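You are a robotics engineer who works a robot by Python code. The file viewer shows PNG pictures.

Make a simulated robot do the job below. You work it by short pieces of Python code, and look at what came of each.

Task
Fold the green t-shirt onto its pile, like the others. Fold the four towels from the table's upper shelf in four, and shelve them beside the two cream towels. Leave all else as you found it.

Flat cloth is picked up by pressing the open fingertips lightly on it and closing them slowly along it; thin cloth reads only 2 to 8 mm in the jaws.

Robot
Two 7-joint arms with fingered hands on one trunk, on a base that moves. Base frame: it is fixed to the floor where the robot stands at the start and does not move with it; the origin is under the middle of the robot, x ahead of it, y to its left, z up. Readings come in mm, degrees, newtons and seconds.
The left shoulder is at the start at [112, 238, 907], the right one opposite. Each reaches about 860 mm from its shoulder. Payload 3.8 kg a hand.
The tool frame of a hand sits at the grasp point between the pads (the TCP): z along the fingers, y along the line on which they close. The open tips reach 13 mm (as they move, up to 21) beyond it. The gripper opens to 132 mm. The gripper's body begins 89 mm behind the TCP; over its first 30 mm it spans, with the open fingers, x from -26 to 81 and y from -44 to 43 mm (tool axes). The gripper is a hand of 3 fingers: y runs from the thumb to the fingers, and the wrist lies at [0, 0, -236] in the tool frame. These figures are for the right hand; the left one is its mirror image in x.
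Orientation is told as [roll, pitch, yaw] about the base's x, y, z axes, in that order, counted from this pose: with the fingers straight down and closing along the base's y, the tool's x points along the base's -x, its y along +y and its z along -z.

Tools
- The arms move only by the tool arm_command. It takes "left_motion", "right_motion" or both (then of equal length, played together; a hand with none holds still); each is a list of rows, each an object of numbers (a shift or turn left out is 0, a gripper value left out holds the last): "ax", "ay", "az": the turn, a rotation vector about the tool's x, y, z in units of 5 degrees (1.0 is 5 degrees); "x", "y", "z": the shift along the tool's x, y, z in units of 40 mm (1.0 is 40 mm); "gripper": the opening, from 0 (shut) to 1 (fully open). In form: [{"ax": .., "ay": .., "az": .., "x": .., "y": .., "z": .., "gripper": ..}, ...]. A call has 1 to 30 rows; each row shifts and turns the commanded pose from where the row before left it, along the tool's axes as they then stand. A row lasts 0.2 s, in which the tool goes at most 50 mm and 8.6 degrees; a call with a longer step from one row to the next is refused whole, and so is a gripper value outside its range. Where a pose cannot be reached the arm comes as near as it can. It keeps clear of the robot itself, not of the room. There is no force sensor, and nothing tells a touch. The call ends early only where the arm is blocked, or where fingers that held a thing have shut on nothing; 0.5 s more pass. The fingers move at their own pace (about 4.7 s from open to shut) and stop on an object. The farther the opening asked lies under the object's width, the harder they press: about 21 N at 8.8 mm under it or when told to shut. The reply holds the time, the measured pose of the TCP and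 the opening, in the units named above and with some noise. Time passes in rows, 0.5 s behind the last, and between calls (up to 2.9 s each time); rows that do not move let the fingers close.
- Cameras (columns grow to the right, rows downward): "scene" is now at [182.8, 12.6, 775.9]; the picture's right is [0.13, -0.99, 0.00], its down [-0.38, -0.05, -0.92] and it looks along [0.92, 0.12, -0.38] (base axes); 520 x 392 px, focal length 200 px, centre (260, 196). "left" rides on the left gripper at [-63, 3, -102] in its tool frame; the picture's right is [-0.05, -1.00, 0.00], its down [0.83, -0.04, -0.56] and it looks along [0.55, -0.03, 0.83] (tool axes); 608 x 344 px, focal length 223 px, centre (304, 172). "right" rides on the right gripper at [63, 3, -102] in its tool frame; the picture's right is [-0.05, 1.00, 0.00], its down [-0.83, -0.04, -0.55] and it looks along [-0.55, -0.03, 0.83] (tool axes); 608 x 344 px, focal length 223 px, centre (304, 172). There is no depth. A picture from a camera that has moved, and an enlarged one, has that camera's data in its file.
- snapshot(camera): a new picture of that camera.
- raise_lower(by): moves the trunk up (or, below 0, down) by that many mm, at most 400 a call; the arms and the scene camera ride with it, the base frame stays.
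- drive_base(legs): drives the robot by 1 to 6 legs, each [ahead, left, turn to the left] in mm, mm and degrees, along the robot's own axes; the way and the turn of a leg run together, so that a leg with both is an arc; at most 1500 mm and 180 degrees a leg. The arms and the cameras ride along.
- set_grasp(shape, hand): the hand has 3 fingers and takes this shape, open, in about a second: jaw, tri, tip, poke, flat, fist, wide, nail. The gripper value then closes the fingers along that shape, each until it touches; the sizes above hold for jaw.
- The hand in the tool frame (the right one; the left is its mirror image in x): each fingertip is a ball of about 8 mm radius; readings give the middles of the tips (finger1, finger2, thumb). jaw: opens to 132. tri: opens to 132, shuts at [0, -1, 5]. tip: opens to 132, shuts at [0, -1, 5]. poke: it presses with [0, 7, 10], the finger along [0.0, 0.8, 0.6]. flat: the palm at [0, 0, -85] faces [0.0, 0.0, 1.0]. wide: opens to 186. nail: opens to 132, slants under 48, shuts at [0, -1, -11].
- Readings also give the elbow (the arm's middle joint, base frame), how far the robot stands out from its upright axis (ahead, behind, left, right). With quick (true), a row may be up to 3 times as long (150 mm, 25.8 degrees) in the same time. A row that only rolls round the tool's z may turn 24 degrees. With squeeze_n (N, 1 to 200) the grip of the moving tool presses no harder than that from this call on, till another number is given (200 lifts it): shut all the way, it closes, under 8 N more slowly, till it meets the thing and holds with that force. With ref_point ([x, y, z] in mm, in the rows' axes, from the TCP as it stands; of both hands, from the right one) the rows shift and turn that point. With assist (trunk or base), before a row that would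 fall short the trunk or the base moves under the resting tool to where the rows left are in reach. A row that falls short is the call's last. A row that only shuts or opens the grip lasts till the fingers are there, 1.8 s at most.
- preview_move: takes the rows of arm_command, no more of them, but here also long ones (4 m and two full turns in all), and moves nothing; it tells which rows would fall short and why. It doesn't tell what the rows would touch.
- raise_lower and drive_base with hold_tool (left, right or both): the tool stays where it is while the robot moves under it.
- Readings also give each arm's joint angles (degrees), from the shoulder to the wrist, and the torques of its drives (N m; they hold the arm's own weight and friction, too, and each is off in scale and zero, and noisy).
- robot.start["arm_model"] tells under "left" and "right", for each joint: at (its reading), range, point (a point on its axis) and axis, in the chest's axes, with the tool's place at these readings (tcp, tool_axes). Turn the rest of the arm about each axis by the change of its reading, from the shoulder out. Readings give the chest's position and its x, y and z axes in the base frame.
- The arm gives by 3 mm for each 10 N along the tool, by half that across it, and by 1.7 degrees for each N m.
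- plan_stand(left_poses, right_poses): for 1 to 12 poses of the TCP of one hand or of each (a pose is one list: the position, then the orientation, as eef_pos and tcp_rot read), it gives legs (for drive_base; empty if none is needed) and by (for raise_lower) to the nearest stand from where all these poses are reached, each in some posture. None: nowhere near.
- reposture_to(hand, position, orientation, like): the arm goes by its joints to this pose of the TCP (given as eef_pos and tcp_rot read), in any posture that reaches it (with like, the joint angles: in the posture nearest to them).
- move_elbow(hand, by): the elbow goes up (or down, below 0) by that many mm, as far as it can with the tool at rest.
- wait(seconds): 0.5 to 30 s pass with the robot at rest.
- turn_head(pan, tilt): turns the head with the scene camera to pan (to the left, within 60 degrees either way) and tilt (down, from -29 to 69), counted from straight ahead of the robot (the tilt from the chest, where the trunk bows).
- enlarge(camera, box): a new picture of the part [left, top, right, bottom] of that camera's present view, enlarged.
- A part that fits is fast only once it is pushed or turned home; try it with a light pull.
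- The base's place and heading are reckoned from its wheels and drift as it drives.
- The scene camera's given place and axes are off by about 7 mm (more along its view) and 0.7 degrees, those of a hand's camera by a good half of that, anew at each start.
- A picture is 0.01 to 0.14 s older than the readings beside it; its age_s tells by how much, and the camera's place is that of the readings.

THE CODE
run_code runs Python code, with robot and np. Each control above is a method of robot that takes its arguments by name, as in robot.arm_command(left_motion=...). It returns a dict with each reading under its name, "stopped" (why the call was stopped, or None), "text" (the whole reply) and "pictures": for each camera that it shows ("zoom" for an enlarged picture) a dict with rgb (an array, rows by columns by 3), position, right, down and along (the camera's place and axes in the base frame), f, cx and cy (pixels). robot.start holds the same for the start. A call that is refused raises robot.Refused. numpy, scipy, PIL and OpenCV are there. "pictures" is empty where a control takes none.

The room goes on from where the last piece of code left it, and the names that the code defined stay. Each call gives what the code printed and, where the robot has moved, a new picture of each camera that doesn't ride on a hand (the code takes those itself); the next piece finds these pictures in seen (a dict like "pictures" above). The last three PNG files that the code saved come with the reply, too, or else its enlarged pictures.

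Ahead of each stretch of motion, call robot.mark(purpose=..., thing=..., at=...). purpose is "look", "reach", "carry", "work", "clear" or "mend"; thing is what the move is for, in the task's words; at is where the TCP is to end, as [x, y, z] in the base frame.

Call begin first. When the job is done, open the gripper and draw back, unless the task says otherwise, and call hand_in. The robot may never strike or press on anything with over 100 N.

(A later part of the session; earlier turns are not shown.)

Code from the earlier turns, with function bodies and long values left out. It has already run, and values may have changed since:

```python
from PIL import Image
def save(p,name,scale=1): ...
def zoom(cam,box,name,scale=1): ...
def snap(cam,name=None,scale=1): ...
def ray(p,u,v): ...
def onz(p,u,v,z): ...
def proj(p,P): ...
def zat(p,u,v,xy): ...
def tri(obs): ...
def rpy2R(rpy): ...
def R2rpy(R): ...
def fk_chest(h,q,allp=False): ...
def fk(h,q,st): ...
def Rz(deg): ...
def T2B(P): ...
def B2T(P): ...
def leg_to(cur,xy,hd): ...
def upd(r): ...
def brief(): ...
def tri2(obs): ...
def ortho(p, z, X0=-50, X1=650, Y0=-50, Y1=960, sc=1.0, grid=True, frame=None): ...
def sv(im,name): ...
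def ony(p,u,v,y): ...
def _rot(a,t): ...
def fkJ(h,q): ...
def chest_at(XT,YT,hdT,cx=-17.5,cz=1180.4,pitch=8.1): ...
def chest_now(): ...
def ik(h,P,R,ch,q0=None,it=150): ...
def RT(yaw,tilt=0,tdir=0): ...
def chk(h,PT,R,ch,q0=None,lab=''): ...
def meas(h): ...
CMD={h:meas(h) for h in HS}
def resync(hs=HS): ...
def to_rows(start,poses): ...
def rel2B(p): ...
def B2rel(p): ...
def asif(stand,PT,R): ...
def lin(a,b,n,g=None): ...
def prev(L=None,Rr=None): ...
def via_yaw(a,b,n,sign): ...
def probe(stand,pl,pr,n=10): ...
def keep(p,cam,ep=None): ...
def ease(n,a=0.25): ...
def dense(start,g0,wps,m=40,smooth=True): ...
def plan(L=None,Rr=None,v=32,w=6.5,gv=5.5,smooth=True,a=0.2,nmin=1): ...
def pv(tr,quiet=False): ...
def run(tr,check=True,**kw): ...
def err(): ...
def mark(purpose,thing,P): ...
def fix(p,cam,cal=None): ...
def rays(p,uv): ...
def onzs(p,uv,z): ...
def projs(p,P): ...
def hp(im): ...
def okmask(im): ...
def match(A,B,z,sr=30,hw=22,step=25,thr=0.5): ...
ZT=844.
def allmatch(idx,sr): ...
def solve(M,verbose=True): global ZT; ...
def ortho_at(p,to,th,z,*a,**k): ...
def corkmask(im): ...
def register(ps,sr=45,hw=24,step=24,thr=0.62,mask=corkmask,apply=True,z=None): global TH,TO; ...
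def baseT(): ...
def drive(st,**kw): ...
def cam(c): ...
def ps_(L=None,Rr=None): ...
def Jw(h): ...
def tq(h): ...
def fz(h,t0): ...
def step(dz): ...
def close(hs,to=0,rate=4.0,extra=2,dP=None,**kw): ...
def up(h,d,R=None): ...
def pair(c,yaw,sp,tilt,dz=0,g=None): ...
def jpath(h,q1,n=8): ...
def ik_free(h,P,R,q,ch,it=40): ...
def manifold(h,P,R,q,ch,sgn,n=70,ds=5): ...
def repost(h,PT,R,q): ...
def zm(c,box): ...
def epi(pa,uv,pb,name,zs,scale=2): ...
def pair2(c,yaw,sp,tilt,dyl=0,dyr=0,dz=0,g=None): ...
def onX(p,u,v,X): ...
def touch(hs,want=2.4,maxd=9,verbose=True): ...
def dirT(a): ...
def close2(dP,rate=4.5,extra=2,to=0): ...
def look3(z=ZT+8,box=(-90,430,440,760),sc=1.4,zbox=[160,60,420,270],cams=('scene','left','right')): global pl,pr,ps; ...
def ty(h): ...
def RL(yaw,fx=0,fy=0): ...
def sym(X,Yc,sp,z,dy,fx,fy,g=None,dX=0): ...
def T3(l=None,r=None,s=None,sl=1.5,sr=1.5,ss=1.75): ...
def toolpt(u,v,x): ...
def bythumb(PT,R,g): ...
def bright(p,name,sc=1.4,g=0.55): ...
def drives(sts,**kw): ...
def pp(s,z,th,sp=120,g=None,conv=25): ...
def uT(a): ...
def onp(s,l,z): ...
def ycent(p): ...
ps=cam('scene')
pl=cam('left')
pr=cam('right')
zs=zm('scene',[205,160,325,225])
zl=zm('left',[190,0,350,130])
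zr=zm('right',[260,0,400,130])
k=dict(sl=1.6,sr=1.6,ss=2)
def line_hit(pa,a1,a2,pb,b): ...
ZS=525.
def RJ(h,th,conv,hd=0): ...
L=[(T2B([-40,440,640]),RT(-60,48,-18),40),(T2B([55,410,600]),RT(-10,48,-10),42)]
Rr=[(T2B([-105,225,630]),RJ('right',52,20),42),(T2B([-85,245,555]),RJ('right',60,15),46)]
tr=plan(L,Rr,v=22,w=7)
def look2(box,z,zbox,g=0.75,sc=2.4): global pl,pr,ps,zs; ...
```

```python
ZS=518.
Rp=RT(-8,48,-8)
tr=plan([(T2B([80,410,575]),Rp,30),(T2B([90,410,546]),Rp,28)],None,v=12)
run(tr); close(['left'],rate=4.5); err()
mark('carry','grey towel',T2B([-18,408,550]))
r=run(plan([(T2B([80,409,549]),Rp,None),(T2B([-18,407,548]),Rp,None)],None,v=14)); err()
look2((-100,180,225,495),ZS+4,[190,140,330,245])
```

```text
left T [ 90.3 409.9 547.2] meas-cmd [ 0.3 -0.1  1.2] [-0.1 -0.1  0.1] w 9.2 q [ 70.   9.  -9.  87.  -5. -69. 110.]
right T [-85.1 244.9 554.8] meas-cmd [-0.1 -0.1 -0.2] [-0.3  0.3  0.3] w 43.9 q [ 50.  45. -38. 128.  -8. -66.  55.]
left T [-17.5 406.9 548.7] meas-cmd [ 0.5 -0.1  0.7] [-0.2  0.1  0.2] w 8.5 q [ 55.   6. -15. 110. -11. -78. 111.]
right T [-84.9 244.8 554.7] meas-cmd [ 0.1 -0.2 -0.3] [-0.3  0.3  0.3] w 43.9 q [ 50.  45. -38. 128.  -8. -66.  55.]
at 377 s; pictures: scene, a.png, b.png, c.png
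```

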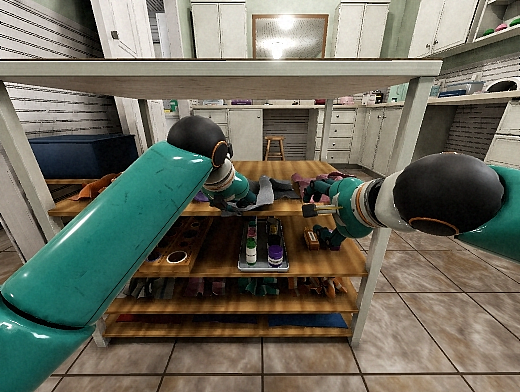

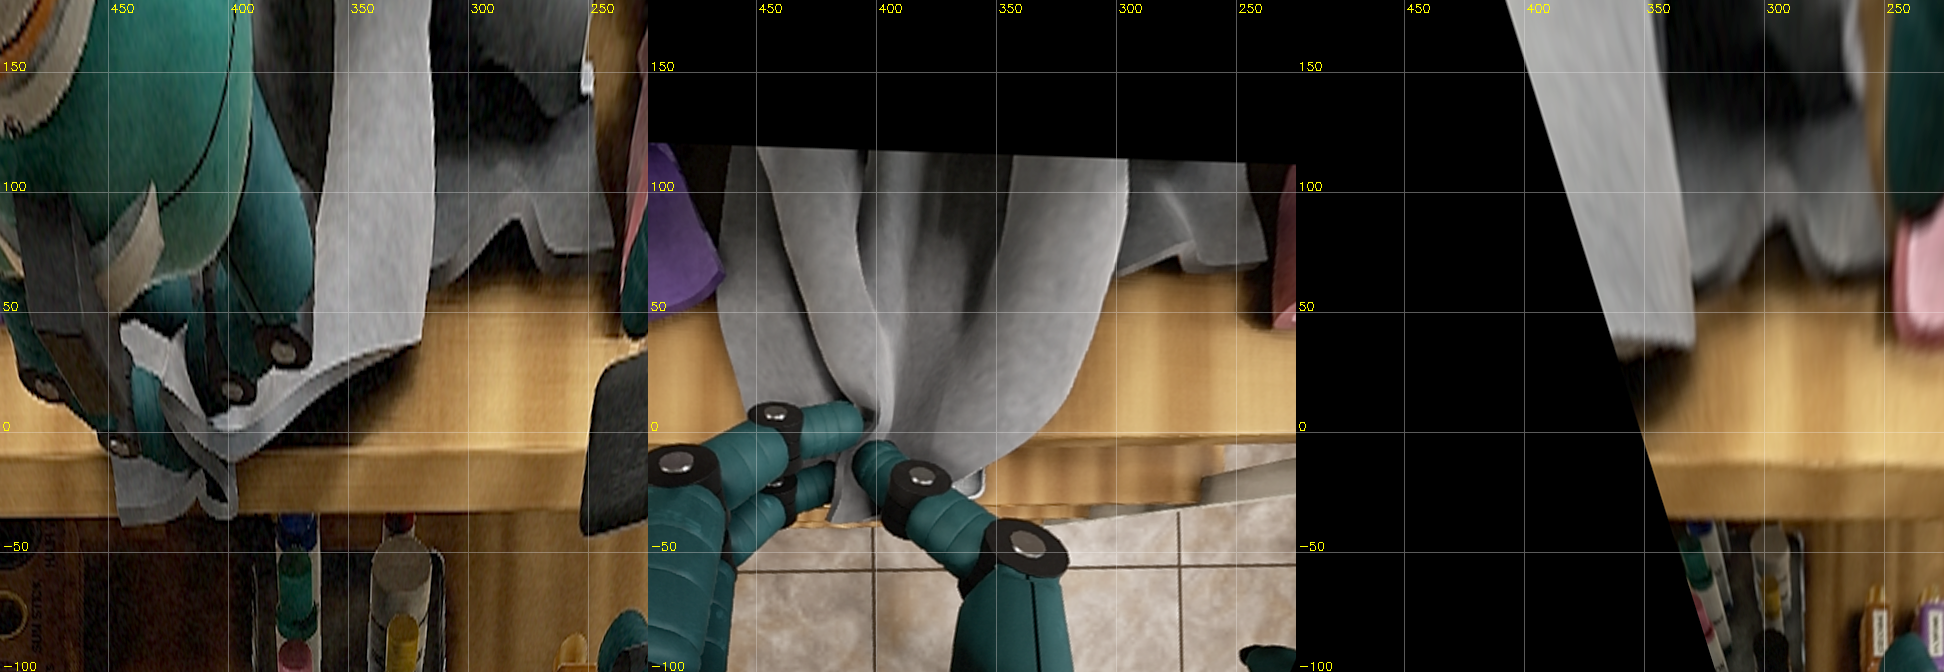

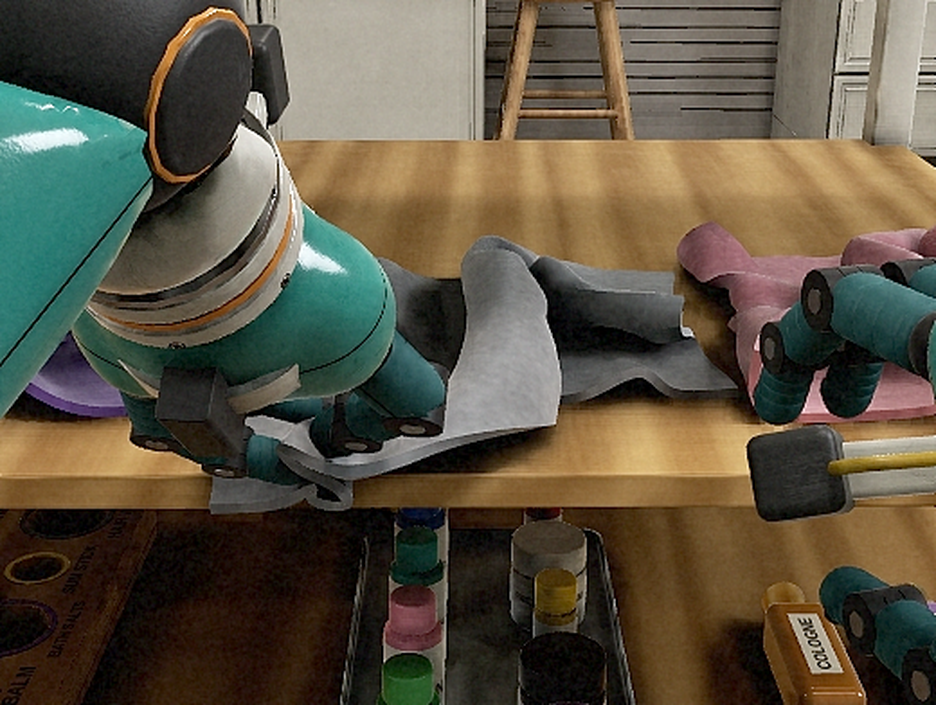

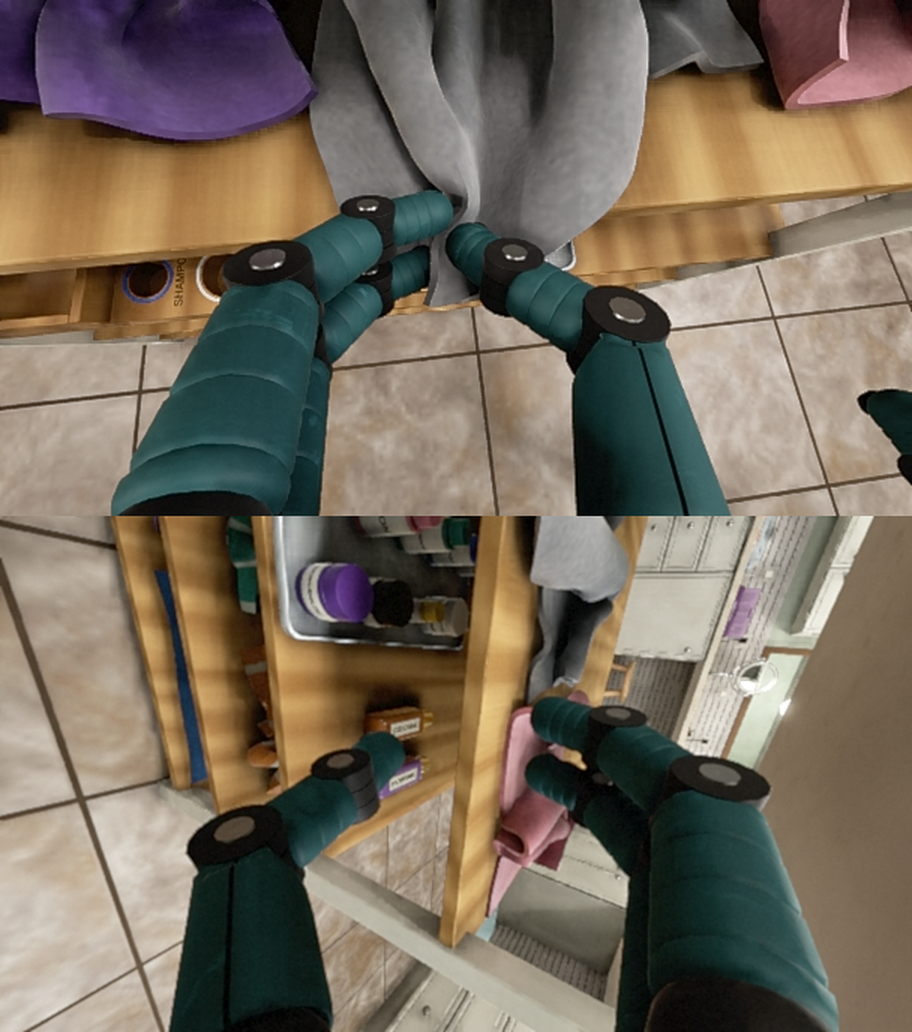

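```python
mark('reach','grey towel',T2B([85,272,540]))
n=5
run({'left':[(CMD['left'][0]+np.array([0,0,0.6*(i+1)]),CMD['left'][1],24*(i+1)/n) for i in range(n)]},check=False)
Rq=RT(-172,45,8)
L=[(T2B([-40,410,575]),RT(-15,50,-8),30),(T2B([-80,420,565]),RT(-55,56,-10),38),(T2B([-80,430,535]),RJ('left',62,10),44)]
Rr=[(T2B([-70,250,590]),RT(-92,56,14),44),(T2B([-10,262,605]),RT(-132,50,11),40),(T2B([60,272,585]),Rq,36)]
tr=plan(L,Rr,v=22,w=7.5)
if pv(tr):
    run(tr,check=False); err(); look2((-100,180,215,485),ZS+4,[190,140,330,245])
```

```text
preview 16 rows ok
left T [-79.4 430.  535.5] meas-cmd [ 0.6 -0.   0.5] [-0.2  0.1  0.2] w 42.2 q [ 54.  40. -47. 122. -20. -70.  65.]
right T [ 60.2 272.  584.5] meas-cmd [ 0.2 -0.  -0.5] [-0.1  0.2  0.3] w 35.4 q [ 70.   9.  -6.  98.  -2. -82. 105.]
at 382 s; pictures: scene, a.png, b.png, c.png
```

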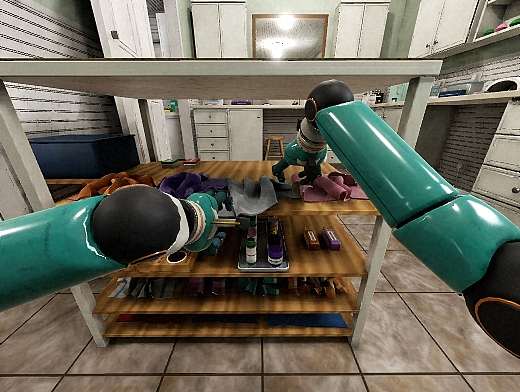

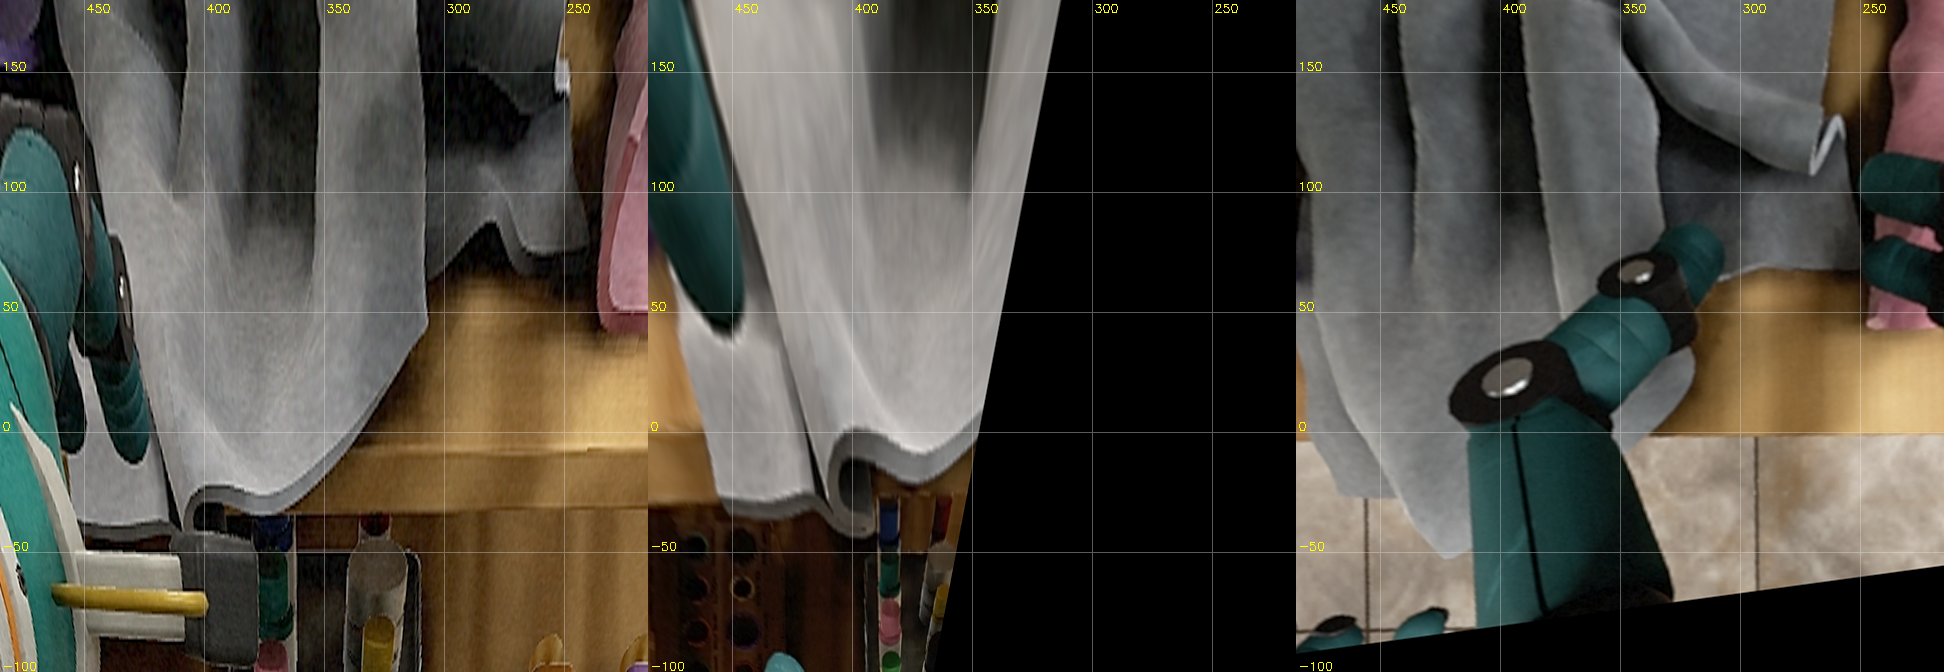

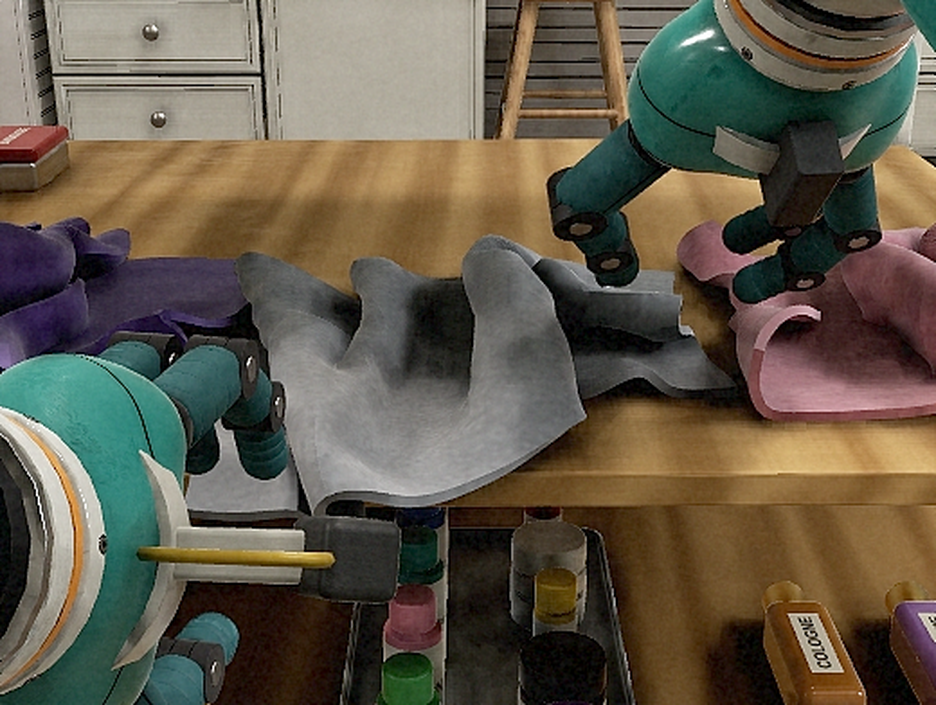

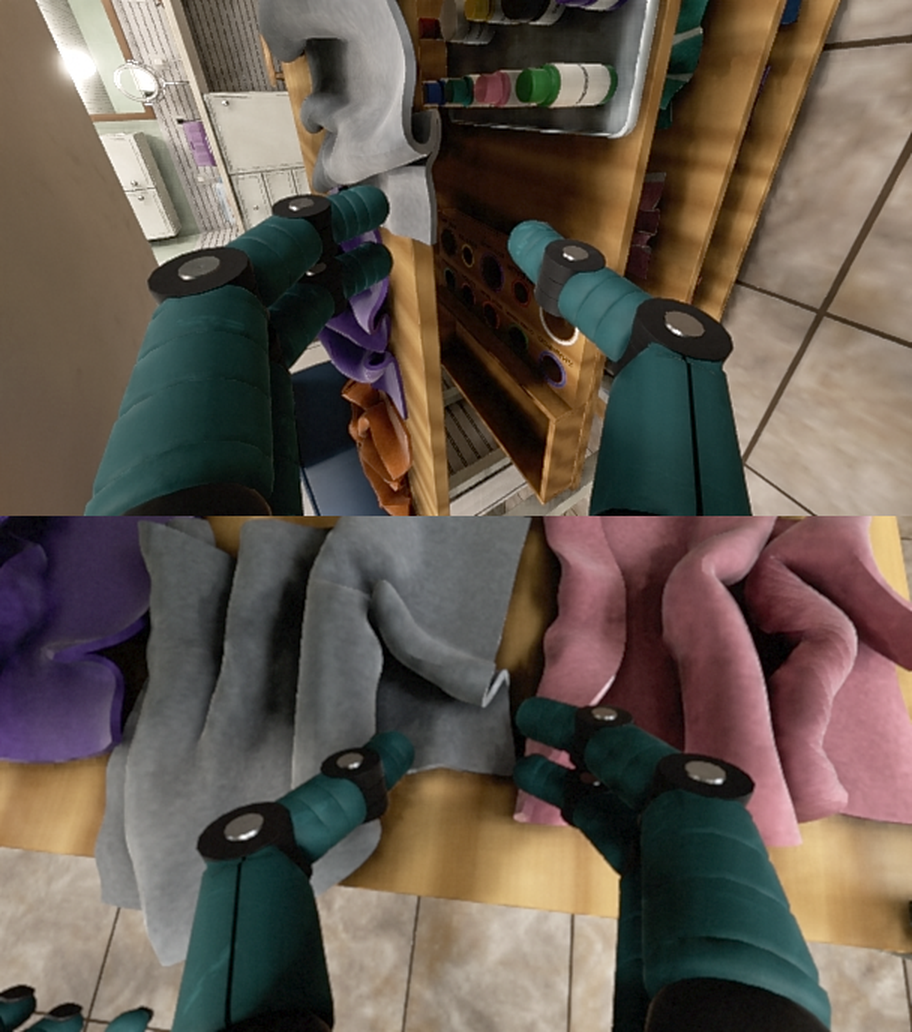

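```python
RLj=RJ('left',62,10); Rq=RT(-160,45,8)
L=[bythumb([-45,440,503],RLj,44),bythumb([-14,440,506],RLj,44),bythumb([-12,440,514],RLj,36)]
Rr=[(T2B([80,284,572]),Rq,36),(T2B([89,288,553]),Rq,36),(T2B([90,288,540]),Rq,36)]
tr=plan(L,Rr,v=12,w=5)
if pv(tr):
    run(tr,check=False); touch(['right'],want=1.8,maxd=8); err()
    close2({'left':-ty('left')*16+np.array([0,0,6.]),'right':np.zeros(3)},rate=4); err()
    look2((-100,180,215,485),ZS+4,[190,140,330,245])
```

```text
preview 9 rows ok
touch {'right': (np.float64(536.9), 538.5)}
left T [ -3.4 438.2 539.9] meas-cmd [-0.4 -0.2  0.2] [-0.1  0.   0.1] w 35.7 q [ 62.  41. -44. 111. -11. -63.  64.]
right T [ 89.5 288.9 538.5] meas-cmd [-0.5  0.9  1.6] [ 0.1 -0.   0.2] w 35.7 q [ 72.  11. -11.  85.  -1. -71.  99.]
left T [-10.1 439.3 532.7] meas-cmd [ 0.3 -0.5  1.1] [-0.1 -0.1  0.1] w 6.8 q [ 61.  41. -44. 111. -13. -63.  65.]
right T [ 88.7 286.6 538.6] meas-cmd [-1.3 -1.4  1.7] [-0.4  0.4  0. ] w 5.1 q [ 72.  11. -11.  85.  -1. -71.  99.]
at 388 s; pictures: scene, a.png, b.png, c.png
```

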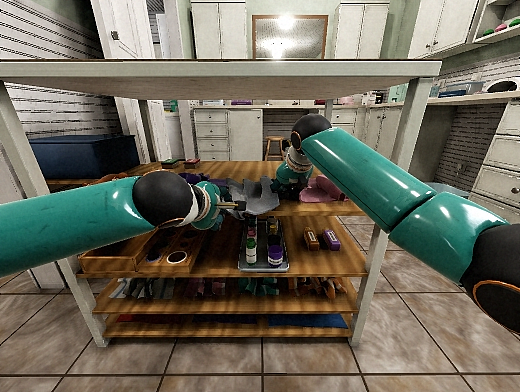

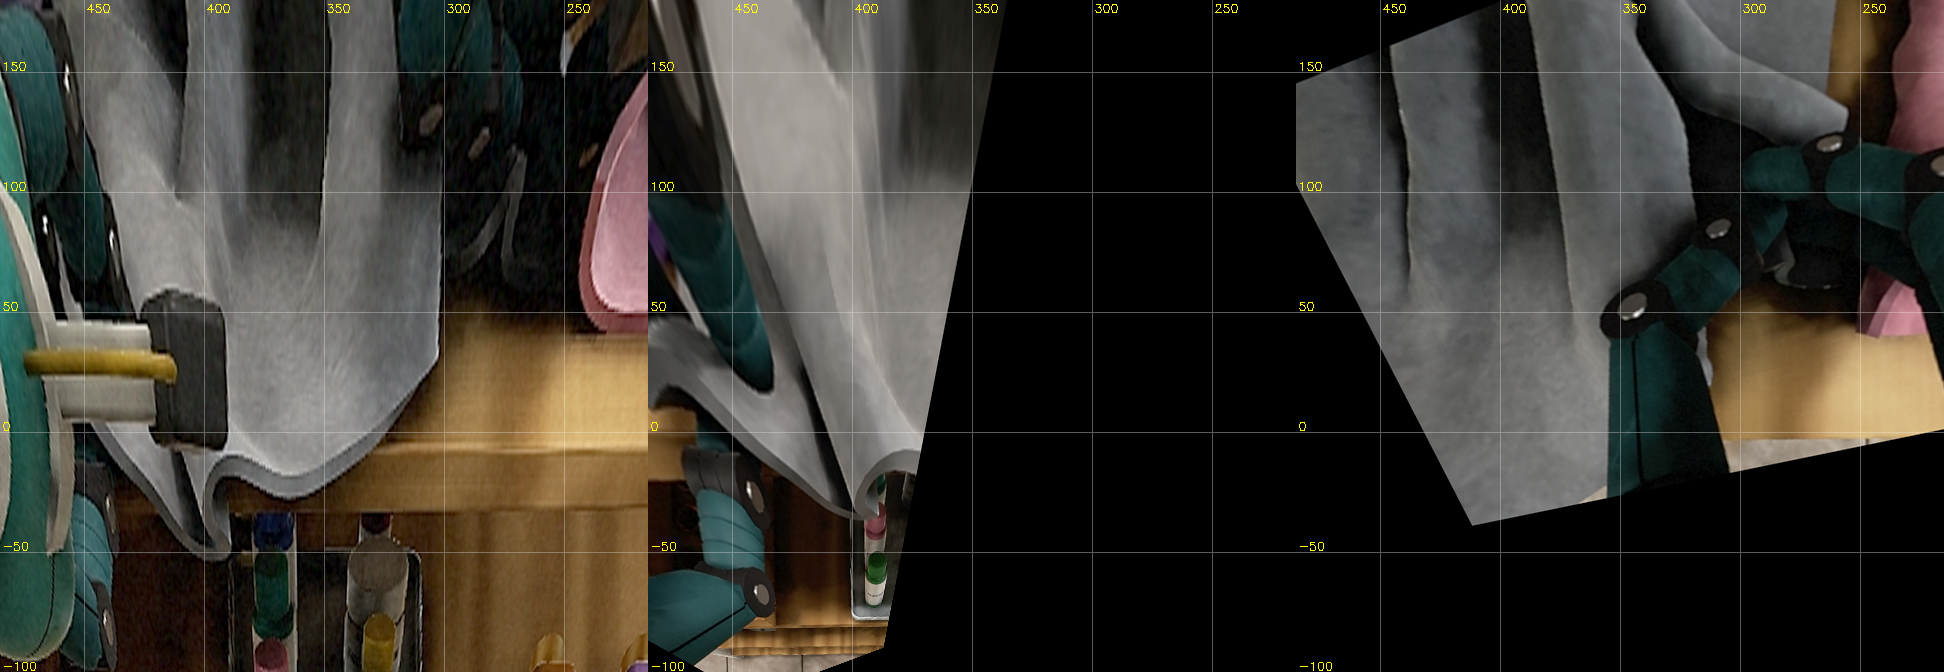

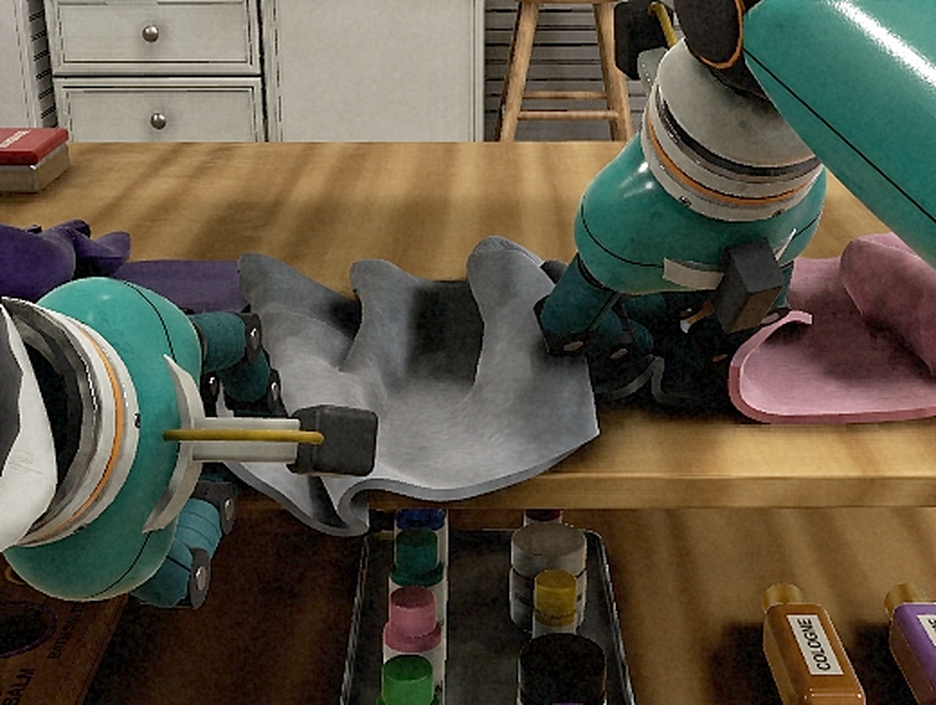

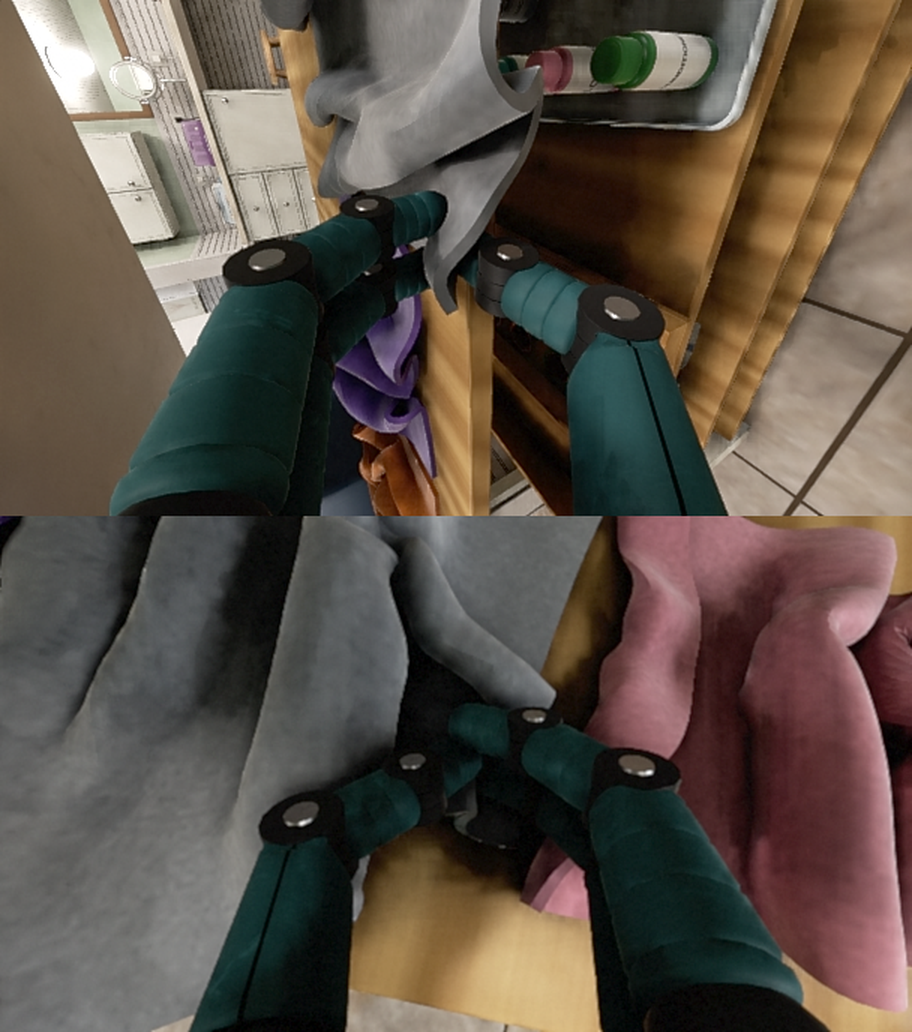

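```python
mark('carry','grey towel',T2B([-70,350,760]))
L=[(T2B([-14,440,545]),RLj,None),(T2B([-35,450,585]),RJ('left',58,12),None),(T2B([-65,472,660]),RJ('left',55,15),None)]
Rr=[(T2B([70,288,555]),Rq,None),(T2B([5,272,595]),RT(-162,50,10),None),(T2B([-65,240,660]),RT(-160,55,15),None)]
tr=plan(L,Rr,v=16,w=5)
if pv(tr):
    r=run(tr,check=False); err(); look2((-100,240,200,500),ZS+4,[170,90,350,230],sc=2)
```

```text
preview 15 rows ok
left T [-64.5 471.7 660.1] meas-cmd [ 0.5 -0.3  0.1] [-0.3 -0.1 -0.1] w 6.5 q [ 67.  55. -33. 136.  17. -82.  56.]
right T [-65.2 240.1 659.1] meas-cmd [-0.2  0.1 -0.9] [-0.2  0.3  0. ] w 2.4 q [ 54.  15.  -8. 135.   4. -92.  98.]
at 392 s; pictures: scene, a.png, b.png, c.png
```

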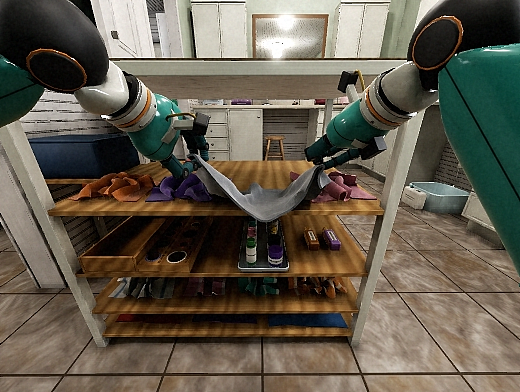

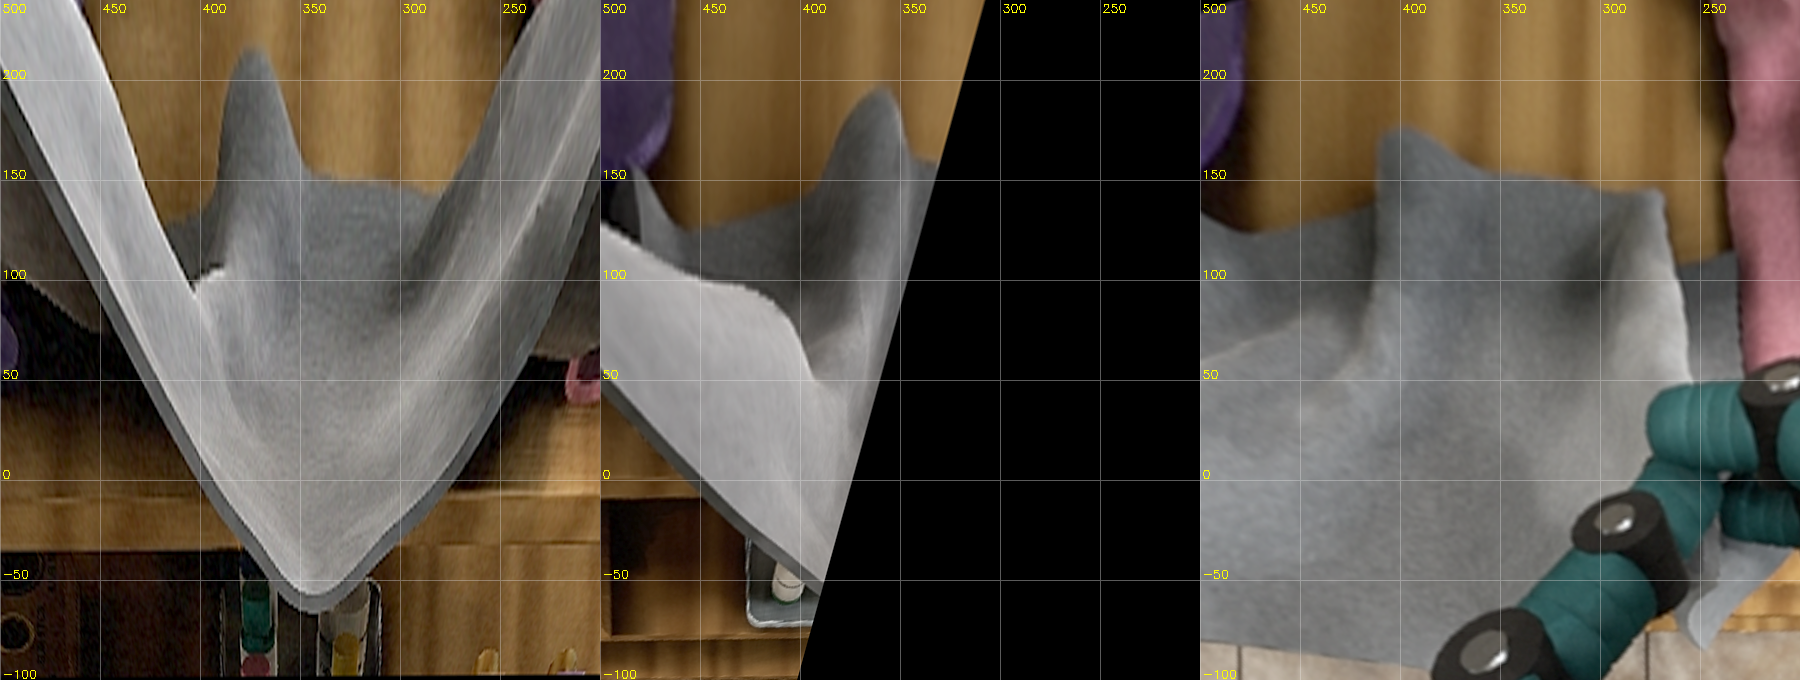

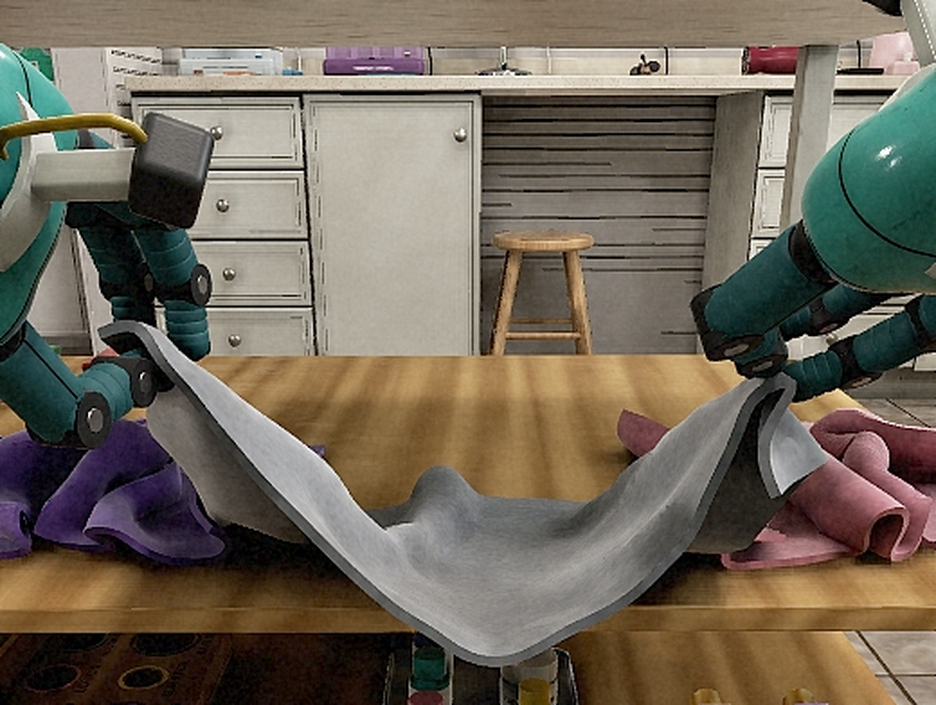

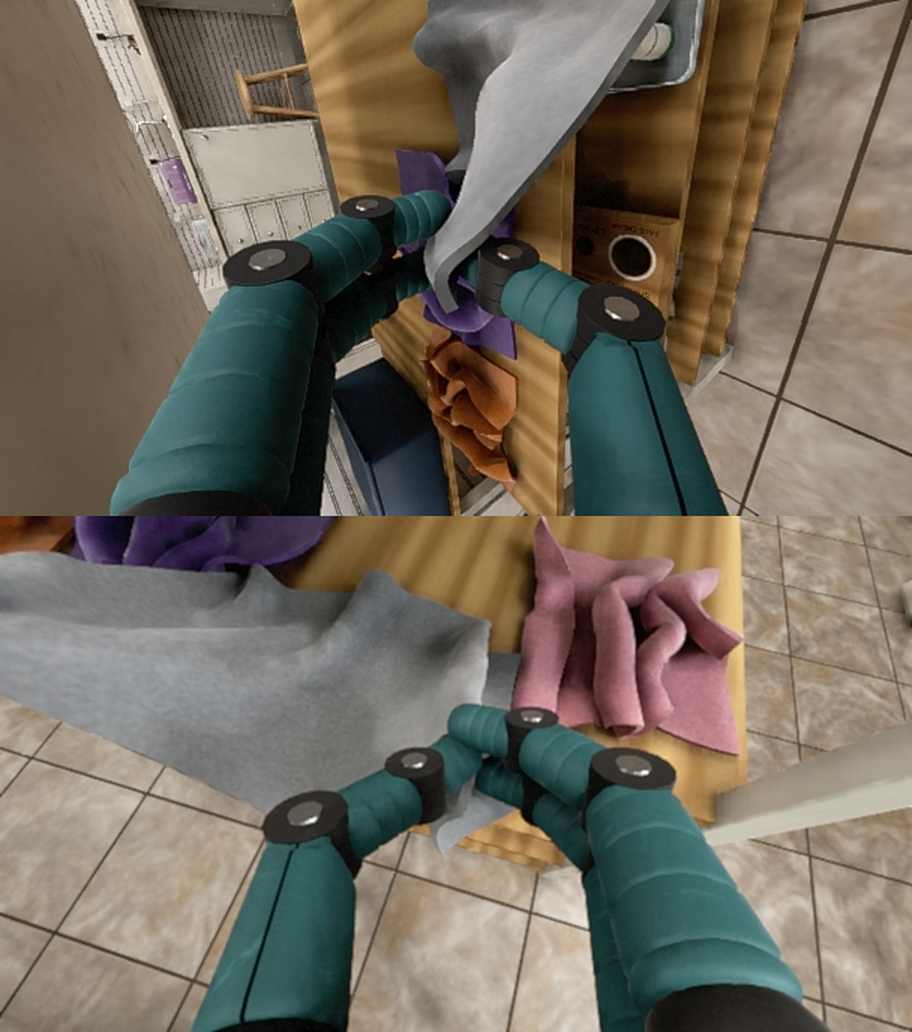

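```python
L=[(T2B([-72,494,715]),RJ('left',55,15),None)]
Rr=[(T2B([-72,216,720]),RT(-160,55,15),None)]
tr=plan(L,Rr,v=14,w=5)
if pv(tr):
    r=run(tr,check=False); err()
    if not r['stopped']:
        r=upd(robot.raise_lower(by=285)); print(r['stopped'])
        r=upd(robot.turn_head(pan=0,tilt=25)); resync(); err()
    look2((-100,240,150,560),ZT,[140,130,380,330],sc=1.4)
```

```text
preview 6 rows ok
left T [-71.6 494.  714.9] meas-cmd [ 0.4  0.  -0.1] [-0.2 -0.1 -0.1] w 6.5 q [ 70.  61. -26. 141.  28. -87.  56.]
right T [-71.3 216.8 719.5] meas-cmd [ 0.7  0.8 -0.5] [-0.1  0.3  0.1] w 2.4 q [  62.   16.   -1.  140.   10. -105.   96.]
None
left T [-71.5 493.5 998.9] meas-cmd [0. 0. 0.] [0. 0. 0.] w 6.5 q [ 46.  41. -25. 122.  26. -80.  40.]
right T [ -71.4  216.3 1003.3] meas-cmd [0. 0. 0.] [0. 0. 0.] w 2.4 q [ 41.  -5.   6. 121.   2. -95.  76.]
at 399 s; pictures: scene, a.png, b.png, c.png
```

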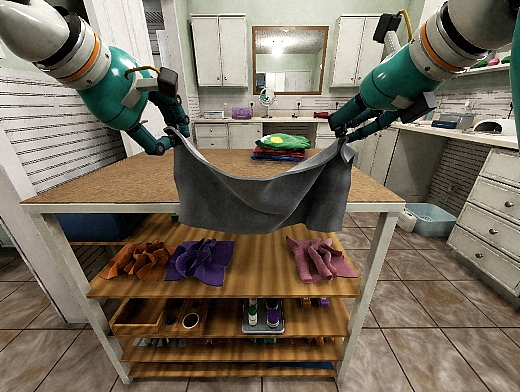

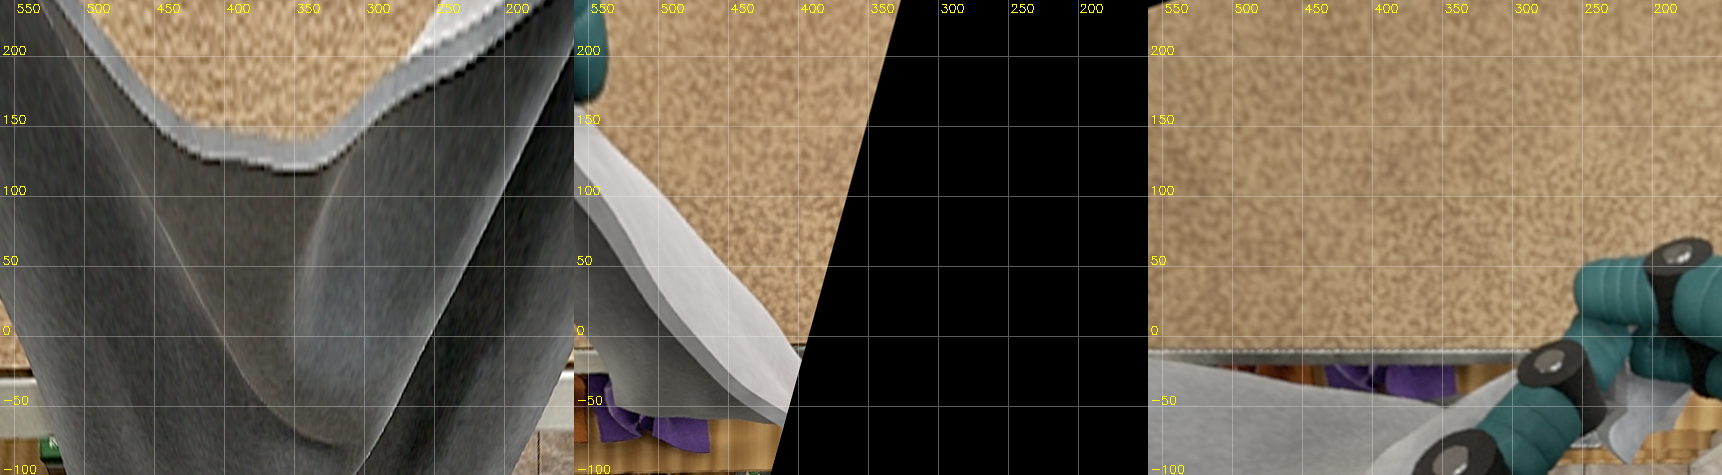

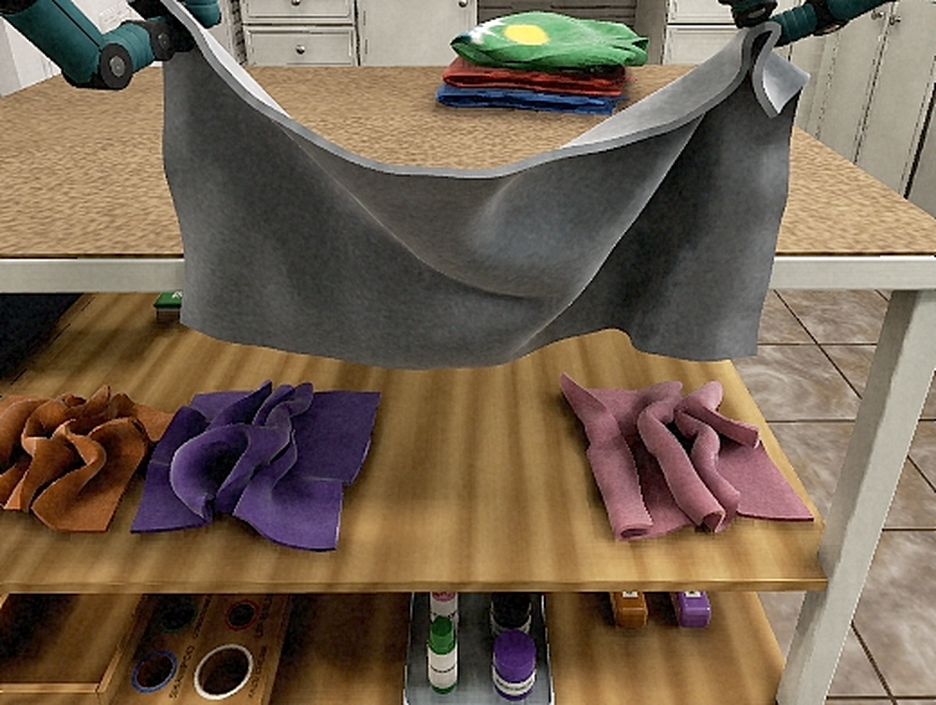

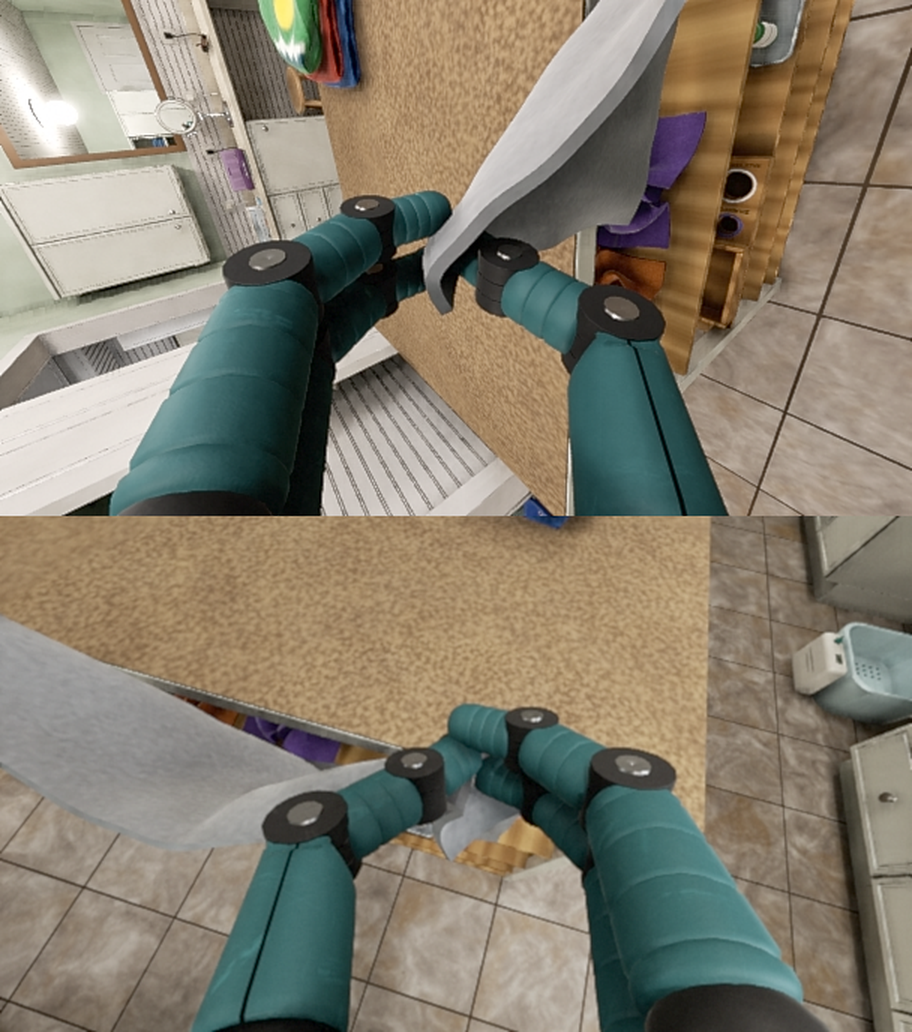

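```python
top=[(172,0,-80),(215,55,-82),(290,125,-88),(380,165,-92),(470,175,-95),(560,160,-92),(660,130,-88),(730,85,-82),(760,30,-75)]
Pt=[onX(zs,u/1.8,v/1.8,X) for u,v,X in top]; print(np.round(Pt)); print('top len',np.linalg.norm(np.diff(Pt,axis=0),axis=1).sum())
for n,(u,v,X) in dict(bl=(181,322,-55),bm=(440,368,-45),br=(756,357,-55),rc=(775,115,-85),rs=(810,75,-65)).items(): print(n,np.round(onX(zs,u/1.8,v/1.8,X)))
print('bl',tri2([(zs,181/1.8,322/1.8),(pl,500/1.5,245/1.5)]))
print('edge',np.round(onX(zs,20,257/1.8,-15)),np.round(B2T(onz(pr,250/1.5,(694-516)/1.5,840))),np.round(B2T(onz(pl,578/1.5,150/1.5,840))))
```

```text
[[ -80.  496. 1009.]
 [ -82.  479.  983.]
 [ -88.  444.  950.]
 [ -92.  400.  931.]
 [ -95.  354.  926.]
 [ -92.  309.  934.]
 [ -88.  259.  948.]
 [ -82.  226.  969.]
 [ -75.  213.  995.]]
top len 340.79336201952356
bl [-55. 533. 814.]
bm [-45. 373. 773.]
br [-55. 172. 789.]
rc [-85. 202. 955.]
rs [-65. 179. 971.]
bl (array([541.12, 811.17, 442.26]), [array([ 1.3, -0.1]), array([0.2, 0.8])])
edge [-15. 639. 839.] [  3. 449. 840.] [ -3. 484. 840.]
at 399 s; pictures: none, as the robot has not moved
```

```python
mark('work','grey towel',T2B([130,355,895]))
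RLa=RJ('left',52,15); RRa=RT(-155,52,15)
L=[(T2B([-60,515,965]),RJ('left',55,15),None),(T2B([0,520,920]),RLa,None),(T2B([115,521,893]),RLa,None)]
Rr=[(T2B([-60,195,972]),RT(-158,55,15),None),(T2B([0,190,928]),RRa,None),(T2B([115,189,901]),RRa,None)]
tr=plan(L,Rr,v=14,w=5)
if pv(tr):
    r=run(tr,check=False); err()
    look2((-100,240,130,580),ZT,[150,140,370,270],sc=1.4)
```

```text
preview 19 rows ok
left T [114.8 521.3 894.3] meas-cmd [-0.2  0.3  1.3] [ 0.1 -0.5 -0. ] w 6.5 q [ 60.  31. -30.  65.  34. -48.  17.]
right T [114.5 189.3 902. ] meas-cmd [-0.5  0.3  1. ] [ 0.1 -0.1 -0. ] w 2.4 q [ 58.   5.  14.  65.  10. -60.  66.]
at 404 s; pictures: scene, a.png, b.png, c.png
```

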